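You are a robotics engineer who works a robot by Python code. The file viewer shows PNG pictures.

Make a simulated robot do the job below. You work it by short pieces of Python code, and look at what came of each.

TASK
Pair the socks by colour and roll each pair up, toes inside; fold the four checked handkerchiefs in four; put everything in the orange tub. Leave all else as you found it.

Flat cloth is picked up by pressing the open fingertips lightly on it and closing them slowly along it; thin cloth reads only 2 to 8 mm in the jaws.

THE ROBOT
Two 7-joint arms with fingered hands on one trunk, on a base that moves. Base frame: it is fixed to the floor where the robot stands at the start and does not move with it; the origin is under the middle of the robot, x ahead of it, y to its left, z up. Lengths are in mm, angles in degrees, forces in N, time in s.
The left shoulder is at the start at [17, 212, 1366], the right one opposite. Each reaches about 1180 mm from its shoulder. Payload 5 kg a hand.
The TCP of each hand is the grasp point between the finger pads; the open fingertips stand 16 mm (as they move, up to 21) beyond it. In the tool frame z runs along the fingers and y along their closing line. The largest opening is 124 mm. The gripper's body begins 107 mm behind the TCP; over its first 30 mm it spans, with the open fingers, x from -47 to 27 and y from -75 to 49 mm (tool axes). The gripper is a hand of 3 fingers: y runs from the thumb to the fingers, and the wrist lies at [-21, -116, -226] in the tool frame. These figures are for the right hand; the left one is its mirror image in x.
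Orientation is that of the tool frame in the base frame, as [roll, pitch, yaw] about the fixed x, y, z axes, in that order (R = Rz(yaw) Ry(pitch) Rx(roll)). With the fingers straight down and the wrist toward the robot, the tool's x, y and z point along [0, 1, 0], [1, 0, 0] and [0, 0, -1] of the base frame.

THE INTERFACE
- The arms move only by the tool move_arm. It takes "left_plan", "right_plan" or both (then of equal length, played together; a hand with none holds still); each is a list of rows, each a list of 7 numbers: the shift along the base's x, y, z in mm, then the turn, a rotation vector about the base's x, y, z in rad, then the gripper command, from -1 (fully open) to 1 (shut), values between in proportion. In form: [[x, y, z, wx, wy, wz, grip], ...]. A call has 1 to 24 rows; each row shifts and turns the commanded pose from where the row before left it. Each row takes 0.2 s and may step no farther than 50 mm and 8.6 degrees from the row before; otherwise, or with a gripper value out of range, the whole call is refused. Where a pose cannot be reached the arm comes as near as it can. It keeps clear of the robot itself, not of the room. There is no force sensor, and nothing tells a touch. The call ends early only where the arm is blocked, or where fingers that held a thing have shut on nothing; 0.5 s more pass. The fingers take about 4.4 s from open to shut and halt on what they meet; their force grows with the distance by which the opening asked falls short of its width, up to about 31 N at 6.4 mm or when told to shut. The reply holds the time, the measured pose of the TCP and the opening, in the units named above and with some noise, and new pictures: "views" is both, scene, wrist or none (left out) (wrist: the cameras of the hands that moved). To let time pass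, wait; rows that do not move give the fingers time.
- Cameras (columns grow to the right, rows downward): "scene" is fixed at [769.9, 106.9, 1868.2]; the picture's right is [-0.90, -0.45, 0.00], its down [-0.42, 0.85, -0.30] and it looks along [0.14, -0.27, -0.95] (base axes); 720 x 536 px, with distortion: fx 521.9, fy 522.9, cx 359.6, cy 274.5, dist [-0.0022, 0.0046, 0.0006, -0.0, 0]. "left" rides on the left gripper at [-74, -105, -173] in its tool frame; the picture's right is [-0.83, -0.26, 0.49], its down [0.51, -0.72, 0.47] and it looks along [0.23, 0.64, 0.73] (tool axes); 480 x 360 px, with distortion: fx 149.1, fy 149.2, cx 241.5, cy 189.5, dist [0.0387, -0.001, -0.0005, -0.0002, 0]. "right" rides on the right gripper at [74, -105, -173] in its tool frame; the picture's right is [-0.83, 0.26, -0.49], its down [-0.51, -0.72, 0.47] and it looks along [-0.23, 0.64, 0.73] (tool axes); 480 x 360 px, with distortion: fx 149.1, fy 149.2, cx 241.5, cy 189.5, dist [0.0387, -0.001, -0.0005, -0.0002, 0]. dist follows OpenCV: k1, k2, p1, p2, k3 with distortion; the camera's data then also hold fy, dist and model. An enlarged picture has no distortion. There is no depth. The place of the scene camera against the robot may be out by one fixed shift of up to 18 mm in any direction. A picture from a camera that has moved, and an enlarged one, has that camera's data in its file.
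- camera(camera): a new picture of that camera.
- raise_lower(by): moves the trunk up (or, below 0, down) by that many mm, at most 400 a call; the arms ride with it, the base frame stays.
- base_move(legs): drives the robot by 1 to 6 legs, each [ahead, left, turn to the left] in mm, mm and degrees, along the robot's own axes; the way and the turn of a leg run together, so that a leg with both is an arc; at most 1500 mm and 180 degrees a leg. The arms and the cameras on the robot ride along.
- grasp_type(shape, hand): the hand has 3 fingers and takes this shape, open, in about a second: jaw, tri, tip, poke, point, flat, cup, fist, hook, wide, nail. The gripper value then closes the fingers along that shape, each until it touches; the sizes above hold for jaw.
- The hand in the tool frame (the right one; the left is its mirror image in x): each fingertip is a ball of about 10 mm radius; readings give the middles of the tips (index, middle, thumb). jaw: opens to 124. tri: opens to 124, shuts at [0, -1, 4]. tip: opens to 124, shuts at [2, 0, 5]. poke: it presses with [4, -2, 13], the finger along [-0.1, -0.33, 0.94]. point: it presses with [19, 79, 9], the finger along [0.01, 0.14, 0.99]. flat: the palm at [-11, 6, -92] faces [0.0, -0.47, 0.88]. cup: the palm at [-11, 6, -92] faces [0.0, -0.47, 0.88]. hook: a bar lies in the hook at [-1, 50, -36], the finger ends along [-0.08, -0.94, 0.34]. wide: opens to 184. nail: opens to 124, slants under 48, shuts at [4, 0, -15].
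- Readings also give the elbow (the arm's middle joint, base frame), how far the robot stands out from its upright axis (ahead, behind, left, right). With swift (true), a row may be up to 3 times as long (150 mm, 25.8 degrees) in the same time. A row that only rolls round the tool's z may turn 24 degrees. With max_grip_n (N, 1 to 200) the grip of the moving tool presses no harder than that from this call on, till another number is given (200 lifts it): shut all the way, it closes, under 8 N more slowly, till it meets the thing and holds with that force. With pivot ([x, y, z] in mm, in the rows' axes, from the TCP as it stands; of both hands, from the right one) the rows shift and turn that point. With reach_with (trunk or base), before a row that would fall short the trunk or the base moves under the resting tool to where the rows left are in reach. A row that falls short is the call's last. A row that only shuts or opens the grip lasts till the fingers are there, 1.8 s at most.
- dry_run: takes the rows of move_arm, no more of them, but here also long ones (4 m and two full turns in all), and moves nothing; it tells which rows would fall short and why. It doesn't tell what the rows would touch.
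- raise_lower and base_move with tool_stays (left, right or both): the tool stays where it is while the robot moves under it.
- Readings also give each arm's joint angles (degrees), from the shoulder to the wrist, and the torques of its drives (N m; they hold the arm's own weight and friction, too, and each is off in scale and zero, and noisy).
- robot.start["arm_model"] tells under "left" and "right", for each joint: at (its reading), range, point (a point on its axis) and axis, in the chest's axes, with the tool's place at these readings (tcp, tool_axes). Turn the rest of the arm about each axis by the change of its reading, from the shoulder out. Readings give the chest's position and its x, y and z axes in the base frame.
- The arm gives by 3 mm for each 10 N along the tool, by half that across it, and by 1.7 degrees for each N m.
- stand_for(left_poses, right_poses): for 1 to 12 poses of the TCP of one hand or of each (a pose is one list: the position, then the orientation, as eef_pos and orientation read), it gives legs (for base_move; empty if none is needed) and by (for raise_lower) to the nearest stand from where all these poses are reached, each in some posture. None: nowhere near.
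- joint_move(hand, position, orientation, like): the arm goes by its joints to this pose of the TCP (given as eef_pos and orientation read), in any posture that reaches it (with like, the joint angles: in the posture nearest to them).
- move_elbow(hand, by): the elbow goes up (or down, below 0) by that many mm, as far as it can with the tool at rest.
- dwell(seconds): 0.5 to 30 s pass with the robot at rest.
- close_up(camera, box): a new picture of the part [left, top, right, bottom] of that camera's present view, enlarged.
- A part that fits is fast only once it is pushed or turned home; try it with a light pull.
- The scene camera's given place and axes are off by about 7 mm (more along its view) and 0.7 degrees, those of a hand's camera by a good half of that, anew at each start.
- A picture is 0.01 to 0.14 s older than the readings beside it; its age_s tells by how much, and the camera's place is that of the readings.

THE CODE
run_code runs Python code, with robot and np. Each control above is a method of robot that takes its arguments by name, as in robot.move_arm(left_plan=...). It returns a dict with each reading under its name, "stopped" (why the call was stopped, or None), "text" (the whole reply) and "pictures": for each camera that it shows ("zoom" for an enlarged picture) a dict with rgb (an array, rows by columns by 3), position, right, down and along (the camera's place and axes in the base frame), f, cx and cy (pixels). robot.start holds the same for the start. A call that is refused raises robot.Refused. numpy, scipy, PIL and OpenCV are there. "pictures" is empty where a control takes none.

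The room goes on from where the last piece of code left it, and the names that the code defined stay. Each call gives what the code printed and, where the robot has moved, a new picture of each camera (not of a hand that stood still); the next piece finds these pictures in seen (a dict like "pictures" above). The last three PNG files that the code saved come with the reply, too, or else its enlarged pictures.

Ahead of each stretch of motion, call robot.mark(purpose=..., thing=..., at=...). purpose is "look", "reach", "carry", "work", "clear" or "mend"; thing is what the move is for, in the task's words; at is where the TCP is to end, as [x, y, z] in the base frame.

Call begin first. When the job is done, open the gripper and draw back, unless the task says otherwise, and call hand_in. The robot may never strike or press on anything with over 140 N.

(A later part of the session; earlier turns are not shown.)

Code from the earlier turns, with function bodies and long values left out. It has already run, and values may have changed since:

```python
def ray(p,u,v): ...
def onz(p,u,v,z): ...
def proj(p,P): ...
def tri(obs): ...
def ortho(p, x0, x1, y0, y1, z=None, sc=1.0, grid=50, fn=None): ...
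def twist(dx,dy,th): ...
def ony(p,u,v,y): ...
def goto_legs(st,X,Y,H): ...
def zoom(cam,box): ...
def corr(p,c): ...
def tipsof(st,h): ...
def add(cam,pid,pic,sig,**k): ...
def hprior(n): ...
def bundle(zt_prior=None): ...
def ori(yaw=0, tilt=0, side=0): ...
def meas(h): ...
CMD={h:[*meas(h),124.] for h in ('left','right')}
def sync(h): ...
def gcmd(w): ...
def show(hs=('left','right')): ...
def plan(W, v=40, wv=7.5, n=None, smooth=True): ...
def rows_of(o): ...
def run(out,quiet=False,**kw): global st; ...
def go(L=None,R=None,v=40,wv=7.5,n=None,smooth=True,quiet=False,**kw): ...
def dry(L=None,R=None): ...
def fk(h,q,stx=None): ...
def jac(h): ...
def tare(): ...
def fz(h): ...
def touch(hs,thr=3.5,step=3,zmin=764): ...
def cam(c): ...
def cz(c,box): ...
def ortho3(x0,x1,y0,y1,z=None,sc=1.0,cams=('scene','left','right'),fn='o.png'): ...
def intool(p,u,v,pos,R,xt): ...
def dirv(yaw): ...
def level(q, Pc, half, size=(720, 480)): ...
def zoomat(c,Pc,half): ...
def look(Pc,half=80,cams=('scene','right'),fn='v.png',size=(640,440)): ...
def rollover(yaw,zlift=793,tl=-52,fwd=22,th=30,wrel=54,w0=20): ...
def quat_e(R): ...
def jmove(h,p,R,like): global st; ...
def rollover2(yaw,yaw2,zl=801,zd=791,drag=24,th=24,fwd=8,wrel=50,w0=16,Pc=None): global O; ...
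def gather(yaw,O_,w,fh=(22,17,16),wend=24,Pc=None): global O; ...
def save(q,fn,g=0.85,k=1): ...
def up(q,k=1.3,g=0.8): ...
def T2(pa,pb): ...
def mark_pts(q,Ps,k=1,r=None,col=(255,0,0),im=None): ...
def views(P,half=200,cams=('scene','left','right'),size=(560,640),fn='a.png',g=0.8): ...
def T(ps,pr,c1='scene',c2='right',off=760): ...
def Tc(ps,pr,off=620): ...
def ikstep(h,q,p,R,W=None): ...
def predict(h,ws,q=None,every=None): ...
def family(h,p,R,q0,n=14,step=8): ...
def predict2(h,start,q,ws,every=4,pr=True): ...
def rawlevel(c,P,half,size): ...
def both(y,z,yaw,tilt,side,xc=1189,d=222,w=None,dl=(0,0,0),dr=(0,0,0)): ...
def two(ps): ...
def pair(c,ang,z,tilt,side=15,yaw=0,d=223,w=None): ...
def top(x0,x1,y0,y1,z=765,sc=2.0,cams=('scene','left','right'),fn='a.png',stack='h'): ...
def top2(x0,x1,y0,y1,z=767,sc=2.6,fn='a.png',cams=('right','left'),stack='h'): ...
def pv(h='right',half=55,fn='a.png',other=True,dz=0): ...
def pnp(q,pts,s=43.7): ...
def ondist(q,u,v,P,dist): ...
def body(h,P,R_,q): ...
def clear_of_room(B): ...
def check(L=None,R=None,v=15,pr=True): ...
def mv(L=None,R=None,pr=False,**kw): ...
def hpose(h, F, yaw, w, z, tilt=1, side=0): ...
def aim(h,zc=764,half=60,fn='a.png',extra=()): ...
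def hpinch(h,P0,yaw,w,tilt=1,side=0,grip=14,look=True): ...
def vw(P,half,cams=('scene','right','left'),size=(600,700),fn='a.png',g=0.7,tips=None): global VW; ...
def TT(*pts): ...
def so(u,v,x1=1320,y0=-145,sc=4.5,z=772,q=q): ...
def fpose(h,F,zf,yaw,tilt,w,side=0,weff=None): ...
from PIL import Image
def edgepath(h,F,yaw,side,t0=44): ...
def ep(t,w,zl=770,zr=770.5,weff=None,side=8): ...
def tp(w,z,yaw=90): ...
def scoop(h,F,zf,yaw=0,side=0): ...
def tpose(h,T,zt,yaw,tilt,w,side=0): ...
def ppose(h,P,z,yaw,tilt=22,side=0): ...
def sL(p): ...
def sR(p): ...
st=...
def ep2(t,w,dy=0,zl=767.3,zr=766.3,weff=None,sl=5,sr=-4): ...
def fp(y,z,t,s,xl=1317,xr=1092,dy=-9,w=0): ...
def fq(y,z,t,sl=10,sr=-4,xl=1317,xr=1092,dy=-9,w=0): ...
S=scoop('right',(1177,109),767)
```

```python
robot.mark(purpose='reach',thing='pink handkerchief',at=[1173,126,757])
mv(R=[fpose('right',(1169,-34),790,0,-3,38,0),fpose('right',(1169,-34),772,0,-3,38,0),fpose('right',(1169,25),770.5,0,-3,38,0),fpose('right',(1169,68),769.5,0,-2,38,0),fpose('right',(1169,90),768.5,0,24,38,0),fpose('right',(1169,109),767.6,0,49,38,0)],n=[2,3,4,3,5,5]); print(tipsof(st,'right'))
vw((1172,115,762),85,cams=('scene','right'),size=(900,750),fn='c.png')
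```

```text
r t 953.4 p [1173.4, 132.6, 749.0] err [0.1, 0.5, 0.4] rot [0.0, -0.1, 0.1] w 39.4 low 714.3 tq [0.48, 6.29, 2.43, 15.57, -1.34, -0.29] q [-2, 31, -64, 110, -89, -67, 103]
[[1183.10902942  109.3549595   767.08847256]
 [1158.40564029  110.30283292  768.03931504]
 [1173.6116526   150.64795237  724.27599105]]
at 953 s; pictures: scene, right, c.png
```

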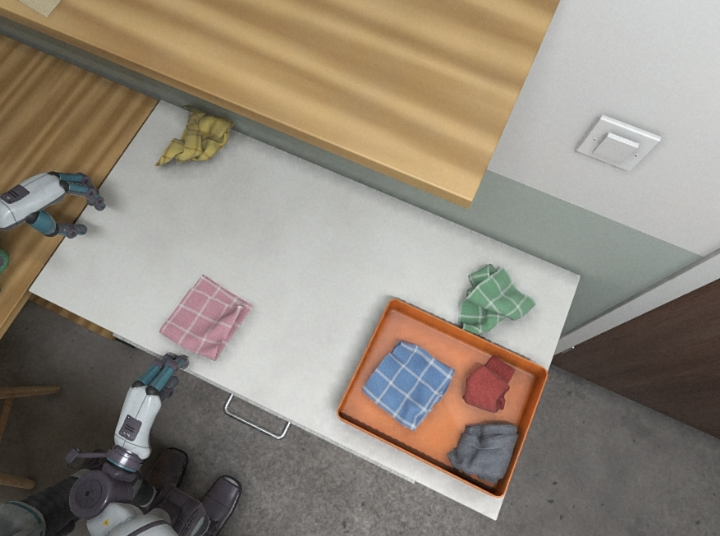

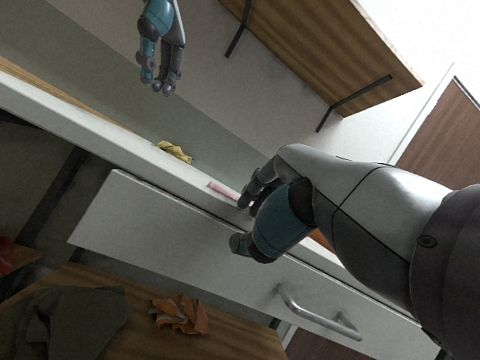

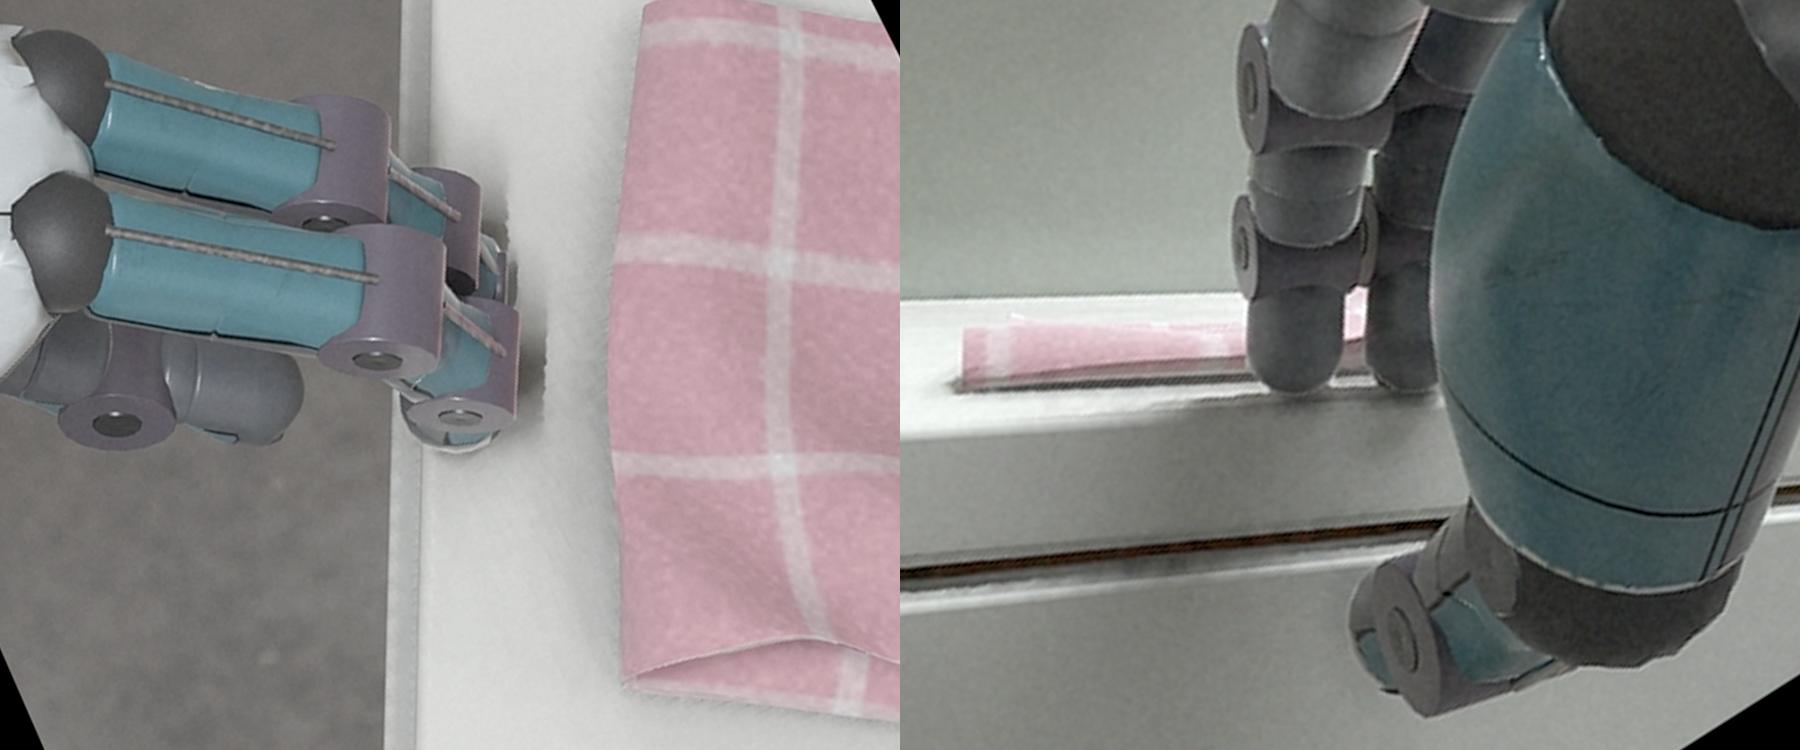

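```python
top2(1080,1290,-90,130,z=768,sc=2.9,cams=('scene','right','left'))
vw((1175,20,772),100,cams=('scene','right','left'),fn='c.png')
```

```text
at 953 s; pictures: a.png, c.png
```

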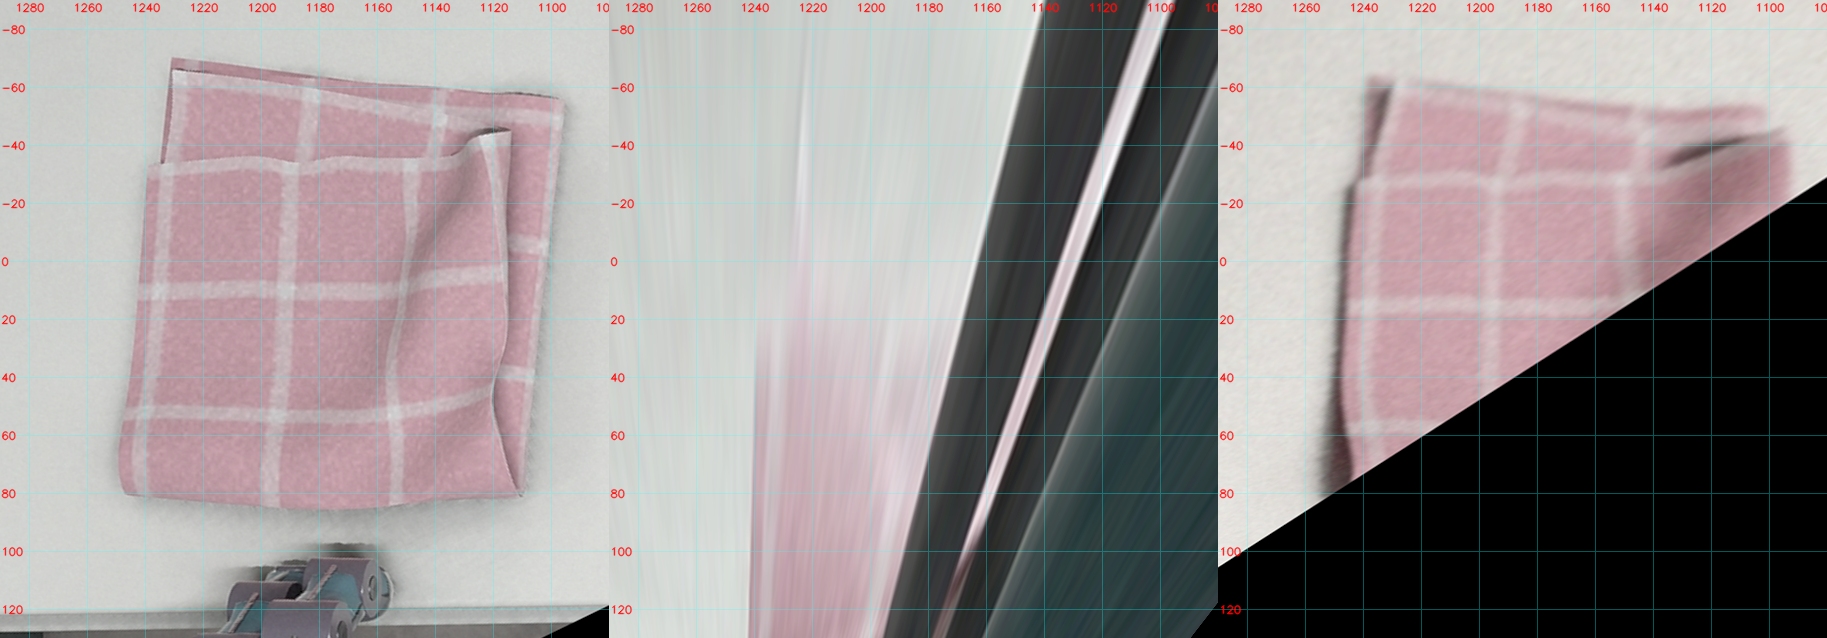

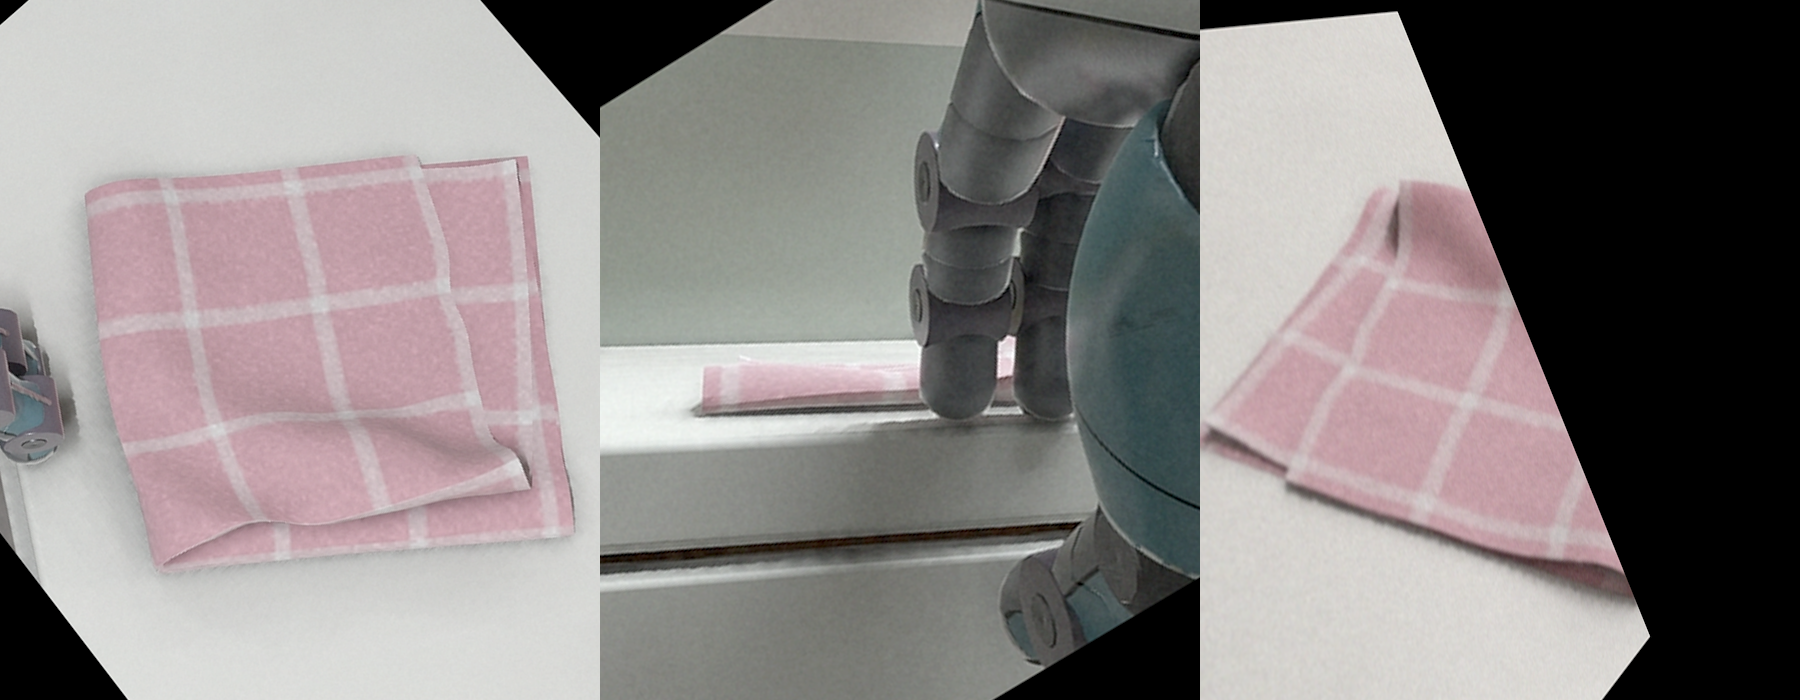

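```python
robot.mark(purpose='mend',thing='pink handkerchief',at=[1200,-30,776])
F=(1195,-64)
mv(R=[fpose('right',(1172,100),810,0,42,42,0),fpose('right',(1190,-30),820,-4,10,50,0),fpose('right',F,788,-5,-.7,50,0)],n=[2,6,3],quiet=True)
tare(); go(R=[fpose('right',F,769.5,-5,-.7,50,0)],n=[3]); print(fz('right'),tipsof(st,'right'))
vw((1200,-25,768),75,cams=('scene','right','left'),fn='c.png')
```

```text
r t 956.9 p [1202.7, -28.8, 776.9] err [0.3, 0.2, 2.0] rot [0.1, -0.2, -0.2] w 50.9 low 761.4 tq [16.29, 1.28, 5.84, 14.42, -0.38, 0.82] q [18, 17, -44, 114, -10, -84, 52]
2.2 [[1208.65229745  -64.01120378  771.44919427]
 [1185.13050552  -62.07416395  771.56400176]
 [1205.84911953    6.80231118  774.19842915]]
at 957 s; pictures: scene, right, c.png
```

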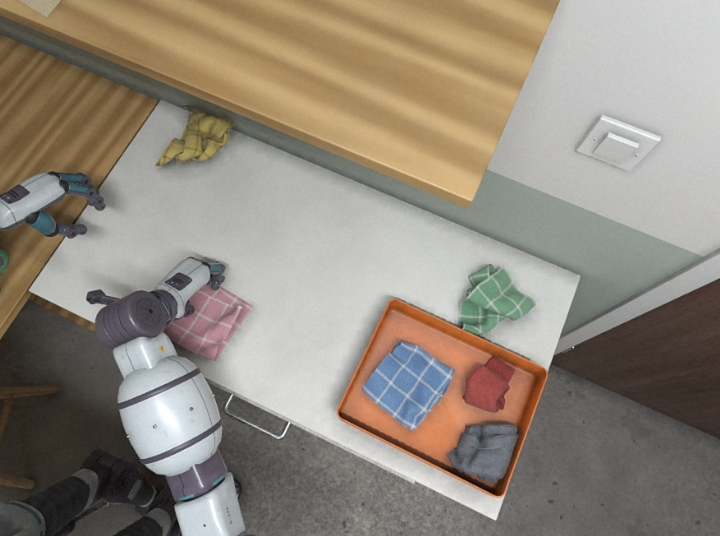

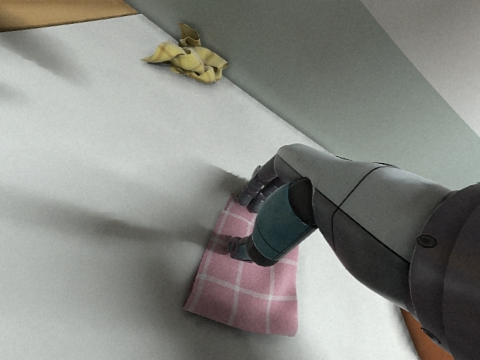

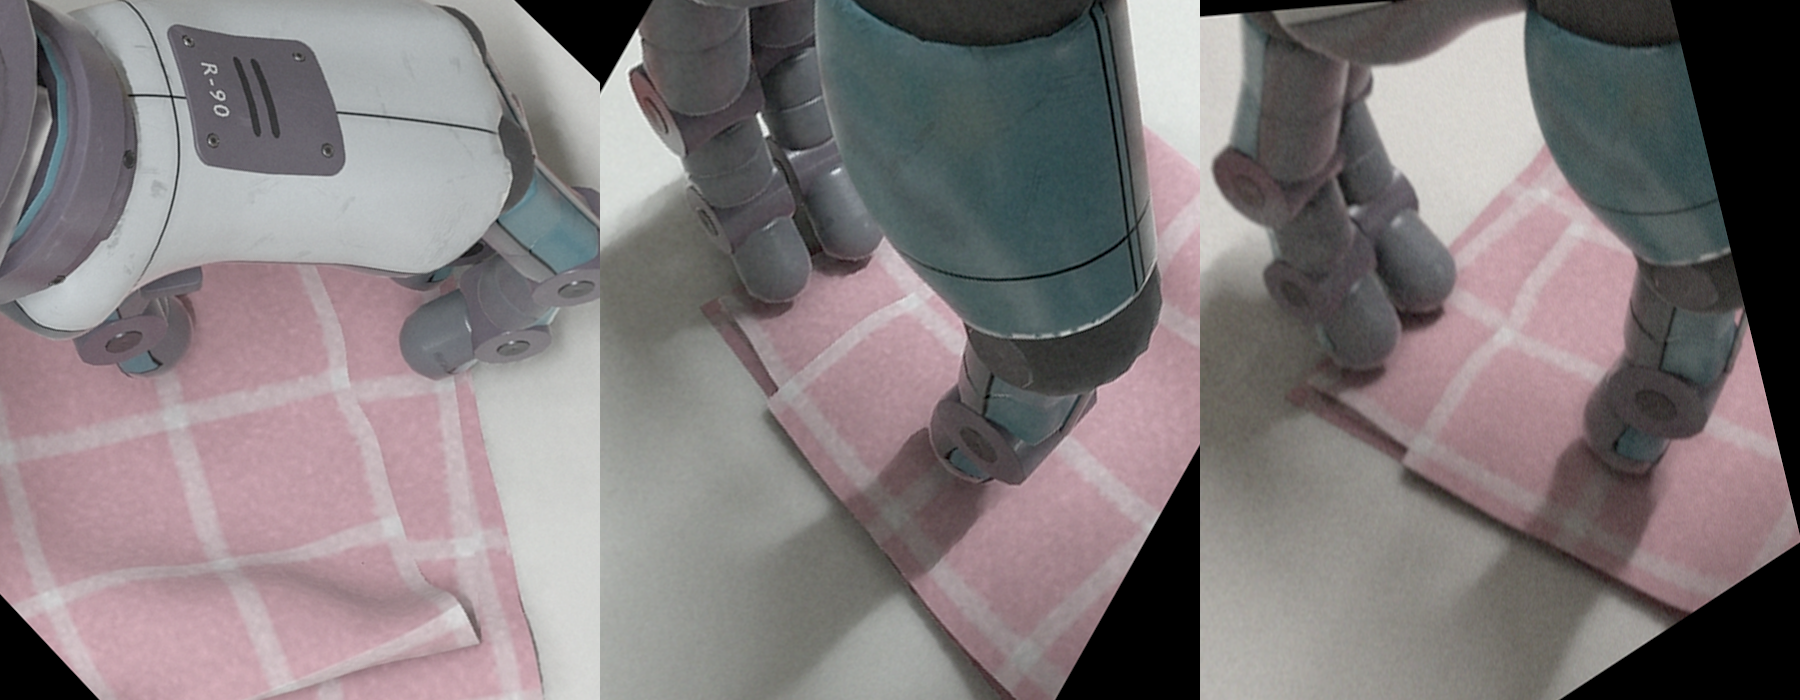

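```python
go(R=[fpose('right',F,769.5,-5,.2,50,0),fpose('right',F,769.5,-5,.2,23,0)],n=[1,8]); print(fz('right'),tipsof(st,'right'))
vw((1190,-15,768),85,cams=('scene','right','left'),fn='c.png')
top2(1080,1290,-90,130,z=766,sc=2.9,cams=('scene','right','left'))
```

```text
r t 959.4 p [1201.2, -41.6, 775.4] err [-0.0, 0.8, 1.0] rot [0.3, -0.0, -0.2] w 19.6 low 762.1 tq [17.93, 1.33, 6.49, 15.16, -0.71, 1.02] q [20, 17, -45, 112, -10, -84, 52]
-0.1 [[1208.17928693  -56.48909434  772.67522045]
 [1184.75765024  -57.87096568  772.06911271]
 [1202.7579884   -33.30743749  775.61466045]]
at 960 s; pictures: scene, right, c.png, a.png
```

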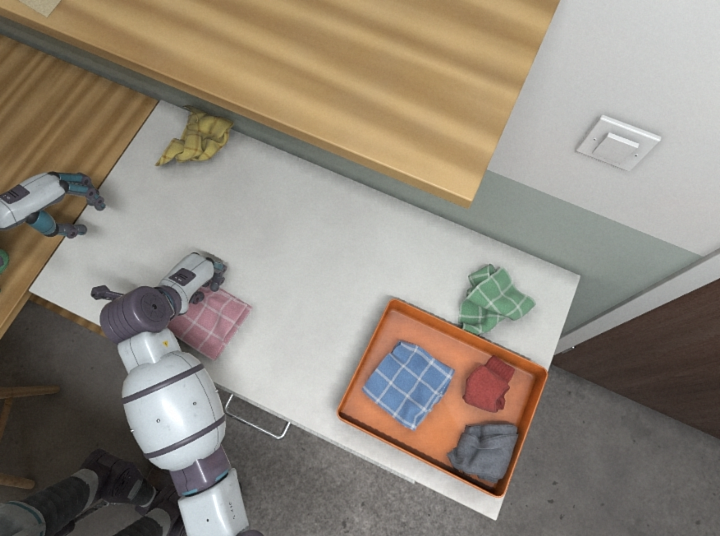

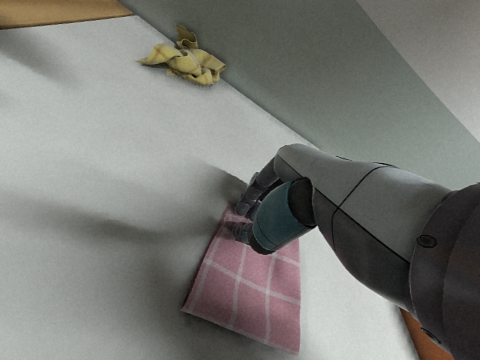

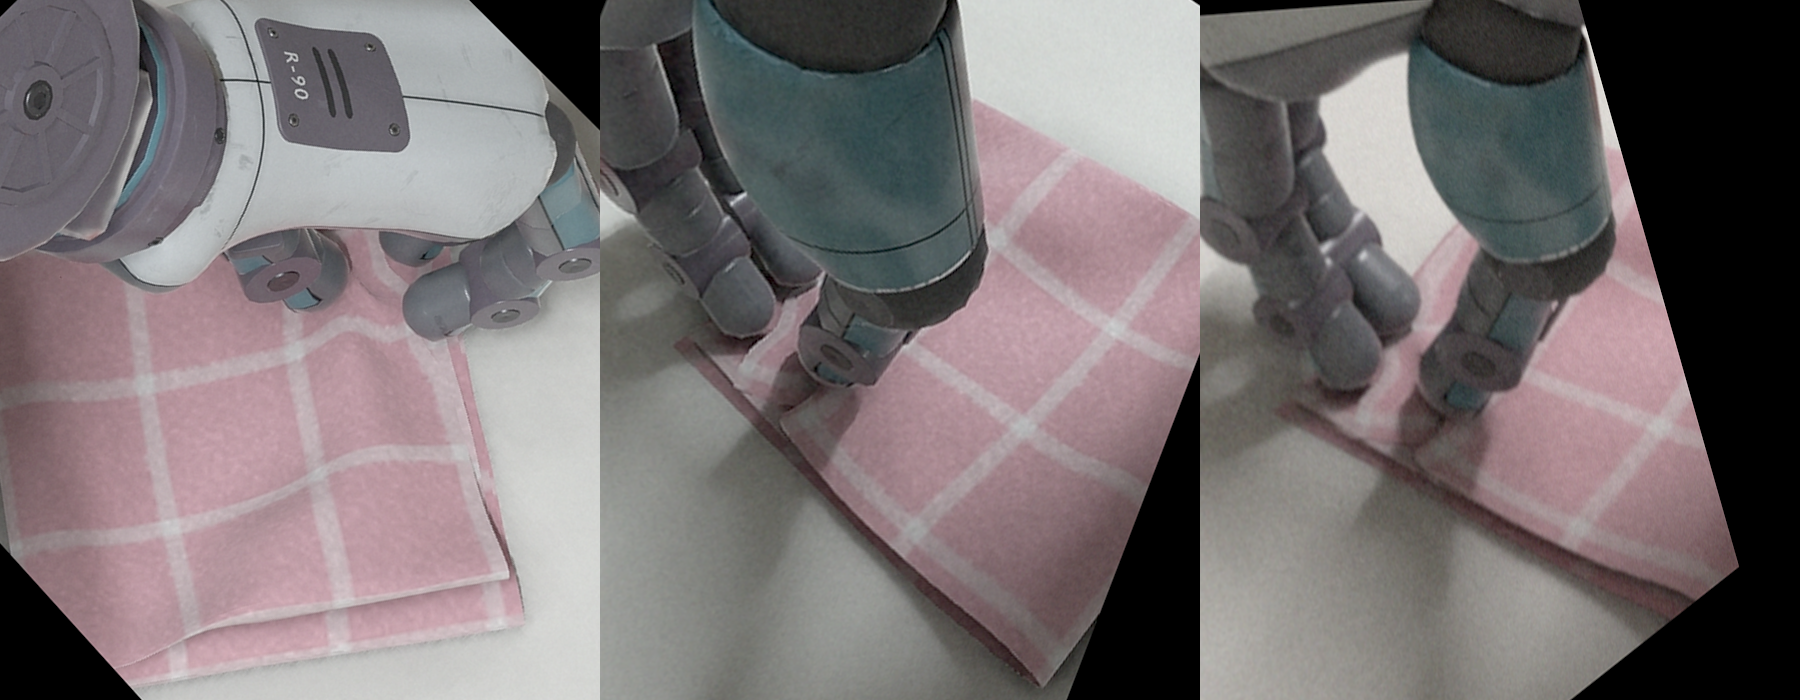

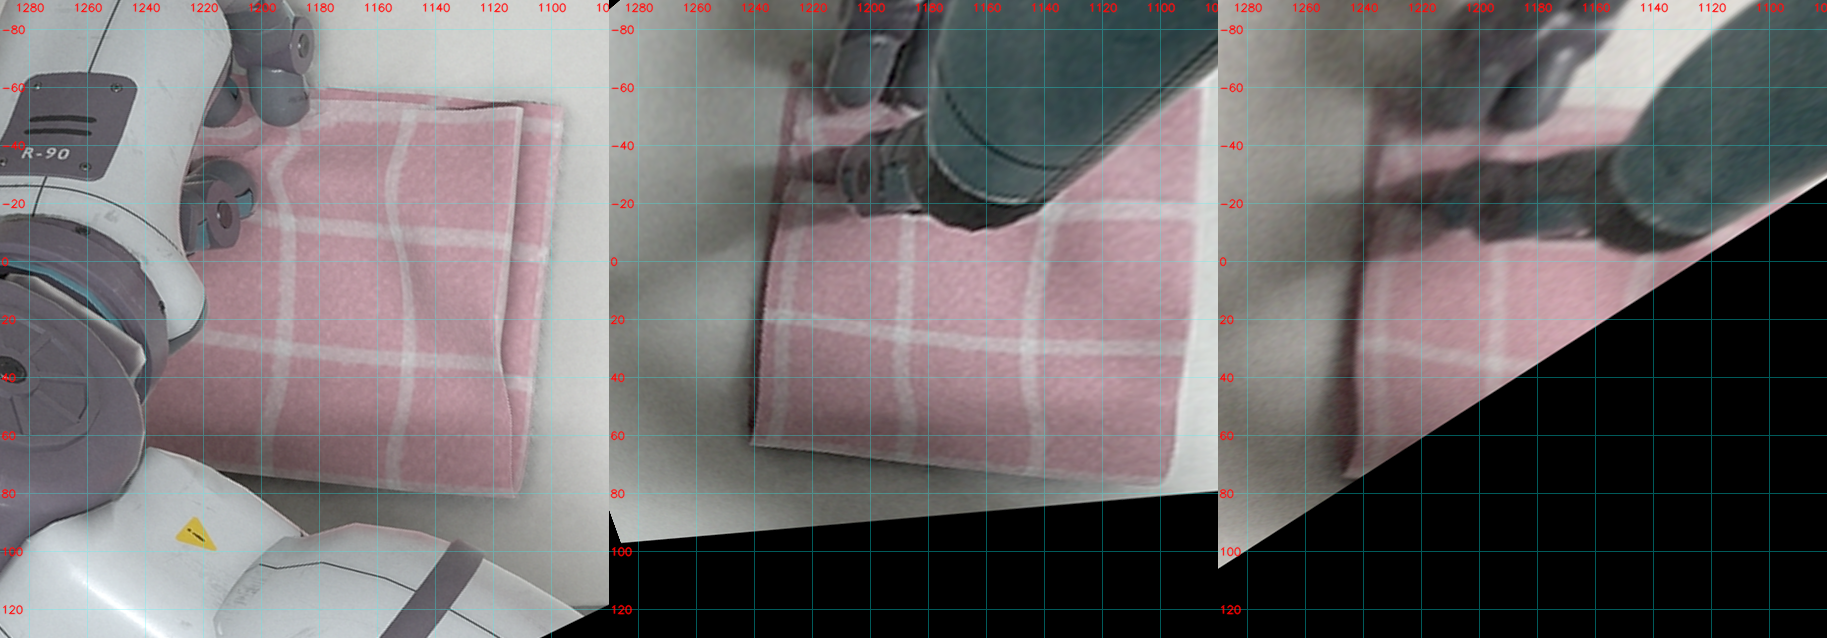

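```python
import inspect
top2(1040,1300,-120,140,z=767,sc=2.4,fn='a.png',cams=('scene','right','left'))
r=robot.camera(camera='scene'); Image.fromarray(r['pictures']['scene']['rgb']).resize((1440,1072),Image.LANCZOS).save('b.png')
print(fz('right'), st['right_joint angles'])
```

```text
-0.1 [19.5, 17.2, -44.6, 112.2, -10.1, -83.5, 52.4]
at 960 s; pictures: a.png, b.png
```

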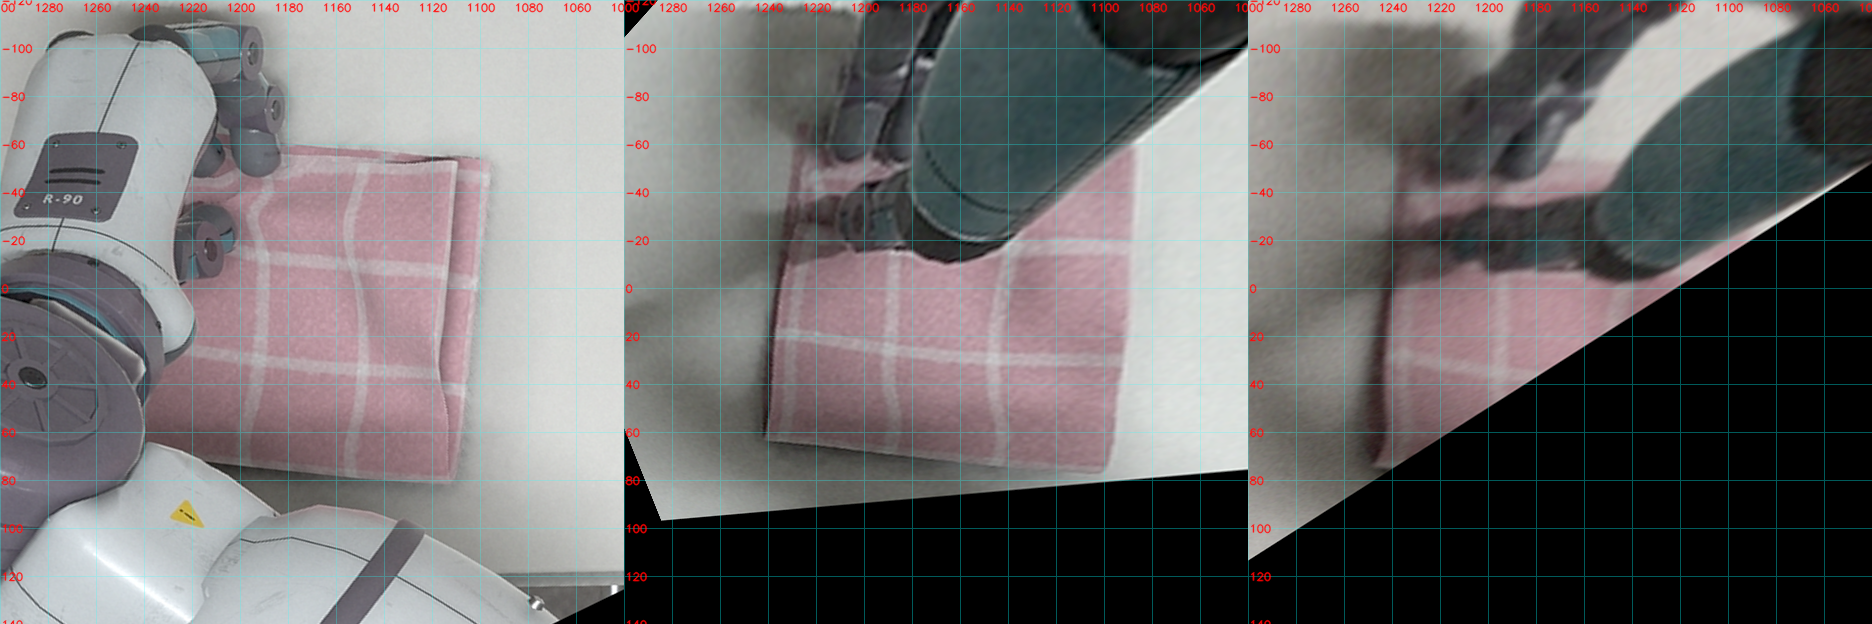

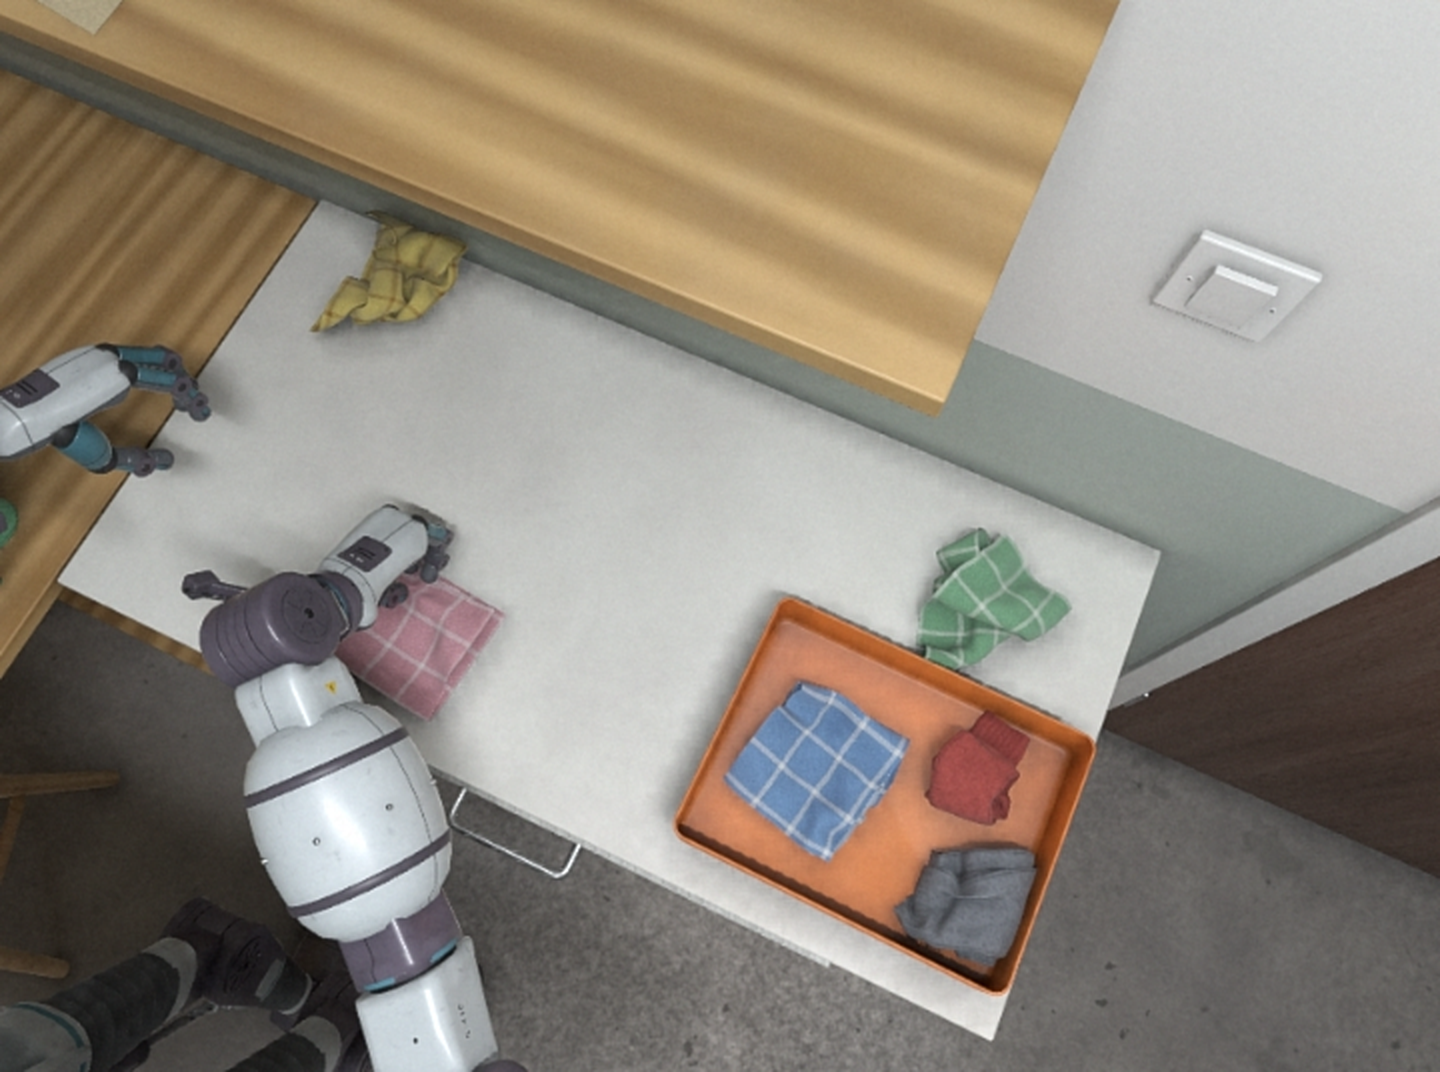

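```python
robot.mark(purpose='reach',thing='pink handkerchief, folded',at=[1168,62,773])
P0=CMD['right'][0].copy()
mv(R=[(P0+[0,1,18],ori(-5,0,0),28),fpose('right',(1172,10),797,-6,-3,38),fpose('right',(1166,33),783,-6,-3,38)],v=30,pr=True)
tare()
mv(R=[fpose('right',(1166,33),769,-6,-3,38)],n=[3])
print(fz('right'),tipsof(st,'right').round(1))
top2(1040,1300,-120,140,z=767,sc=2.4,fn='a.png',cams=('scene','right','left'))
```

```text
r OK  end [11, 22, -45, 125, -12, -89, 54] margin [77, 40, 102, 19, 152, 24, 118] j6 -91.0 -83.0 step 2.1 err 0.0 room 91
arms apart 109
r t 961.3 p [1173.8, 63.1, 790.6] err [0.5, 1.5, 1.1] rot [-0.2, -0.3, 0.1] w 36.7 low 773.5 tq [12.86, 2.6, 6.3, 15.31, -0.48, 0.9] q [11, 22, -45, 125, -12, -89, 54]
r t 962.2 p [1174.1, 62.0, 777.2] err [0.8, 0.4, 1.7] rot [-0.1, -0.1, 0.1] w 36.9 low 760.0 tq [10.43, 3.74, 4.98, 14.27, -0.56, 0.81] q [10, 22, -45, 124, -12, -88, 55]
2.6 [[1179.6   34.   770. ]
 [1155.9   35.7  770.9]
 [1177.5   91.2  774.9]]
at 962 s; pictures: scene, right, a.png
```

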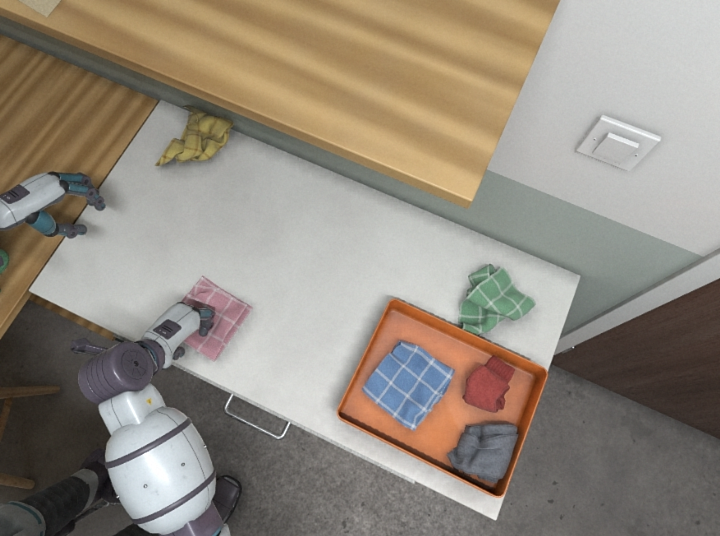

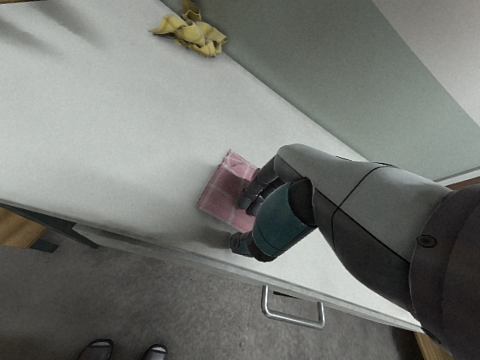

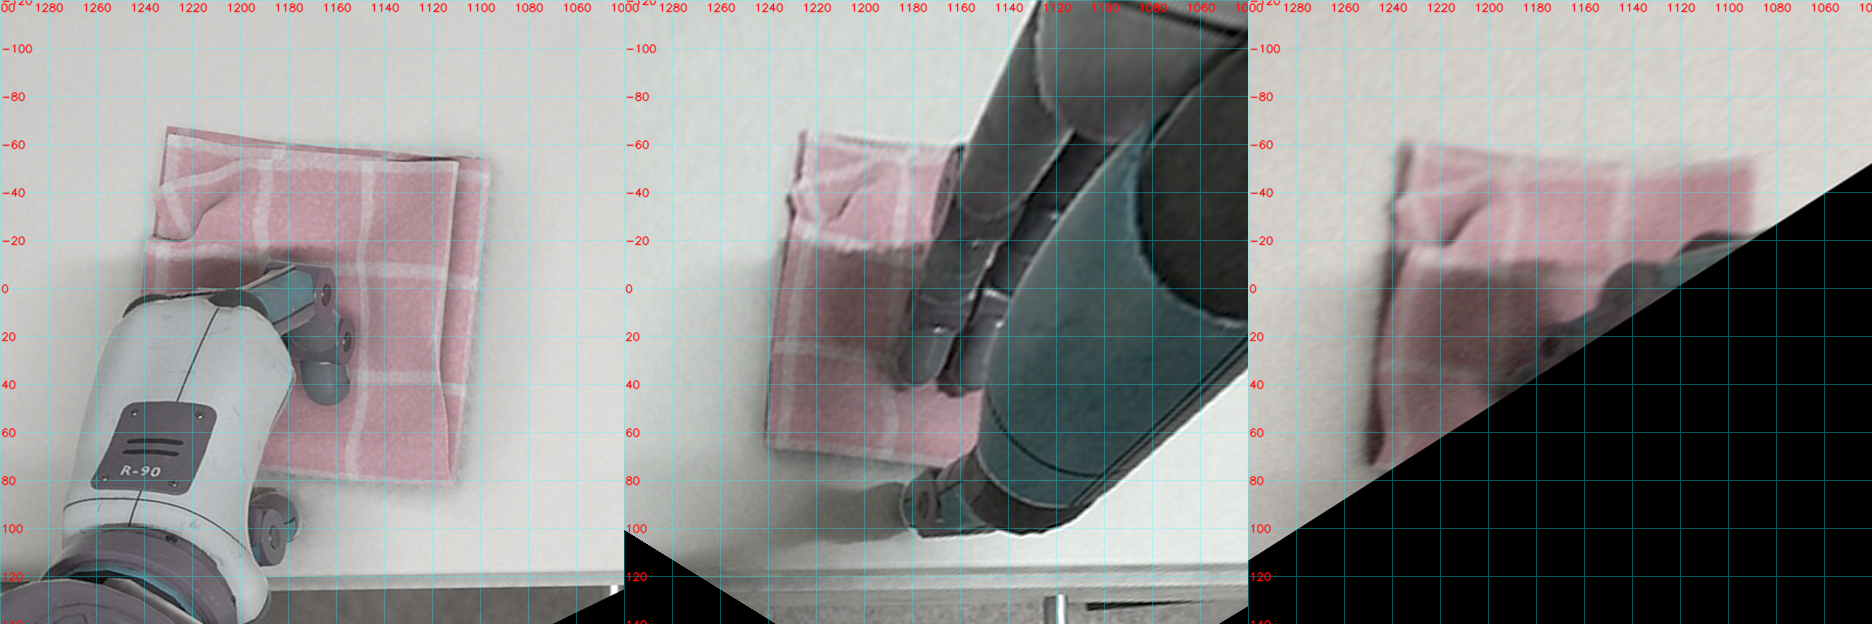

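```python
robot.mark(purpose='work',thing='pink handkerchief: slide its spine over the table edge',at=[1172,96,775])
mv(R=[fpose('right',(1166.3,37),768.3,-5.6,-3,38),fpose('right',(1168,68),767.4,-2,-3,38)],n=[2,4])
print(fz('right'),tipsof(st,'right').round(1))
top2(1040,1300,-90,170,z=767,sc=2.4,fn='a.png',cams=('scene','right','left'))
```

```text
r t 963.8 p [1173.6, 96.7, 776.3] err [0.3, -0.3, 2.4] rot [-0.5, -0.2, -0.0] w 37.8 low 760.2 tq [8.12, 5.17, 4.71, 13.45, -0.01, 0.35] q [8, 25, -47, 127, -13, -86, 54]
6.2 [[1181.2   68.6  770.2]
 [1157.1   69.3  770.3]
 [1174.5  126.4  773.4]]
at 964 s; pictures: scene, right, a.png
```

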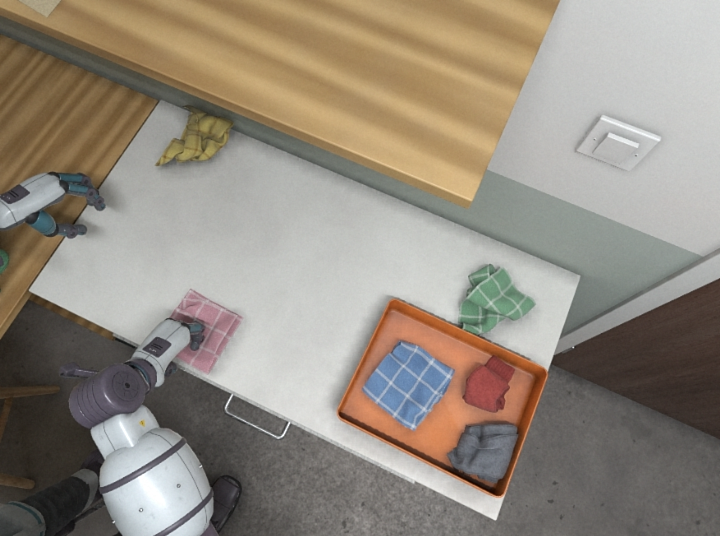

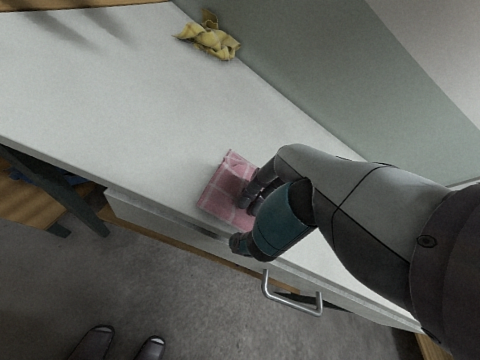

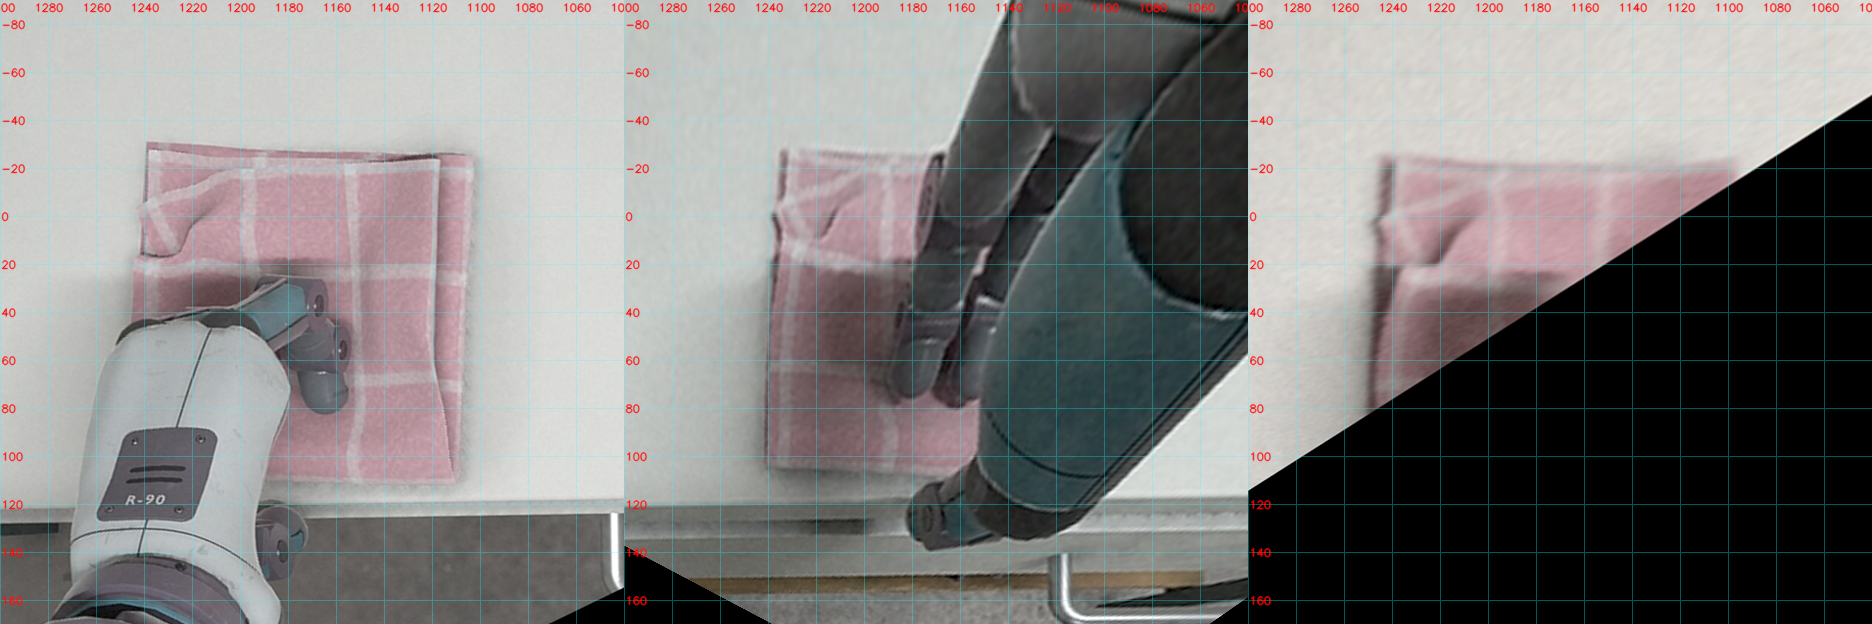

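```python
mv(R=[fpose('right',(1169,90),767.8,0,24,38),fpose('right',(1169,109),767.2,0,49,38)],n=[5,5],pr=True)
print(fz('right'),tipsof(st,'right').round(1))
top2(1040,1300,-60,200,z=767,sc=2.4,fn='a.png',cams=('scene','right','left'))
vw((1169,125,765),80,cams=('scene','right'),size=(800,700),fn='b.png')
```

```text
r OK  end [-5, 30, -59, 110, -92, -64, 103] margin [60, 48, 88, 17, 72, 29, 69] j6 -86.0 -61.0 step 6.1 err 0.0001 room 54
arms apart 162
r t 966.3 p [1172.8, 132.1, 750.2] err [-0.5, -0.0, 2.0] rot [-0.3, 0.1, 0.1] w 37.3 low 715.0 tq [-1.73, 6.16, 1.3, 13.86, -0.58, -0.12] q [-4, 30, -61, 110, -91, -65, 103]
3.4 [[1180.6  109.1  768.9]
 [1157.2  109.7  768.3]
 [1172.6  148.2  725. ]]
at 967 s; pictures: scene, right, a.png, b.png
```

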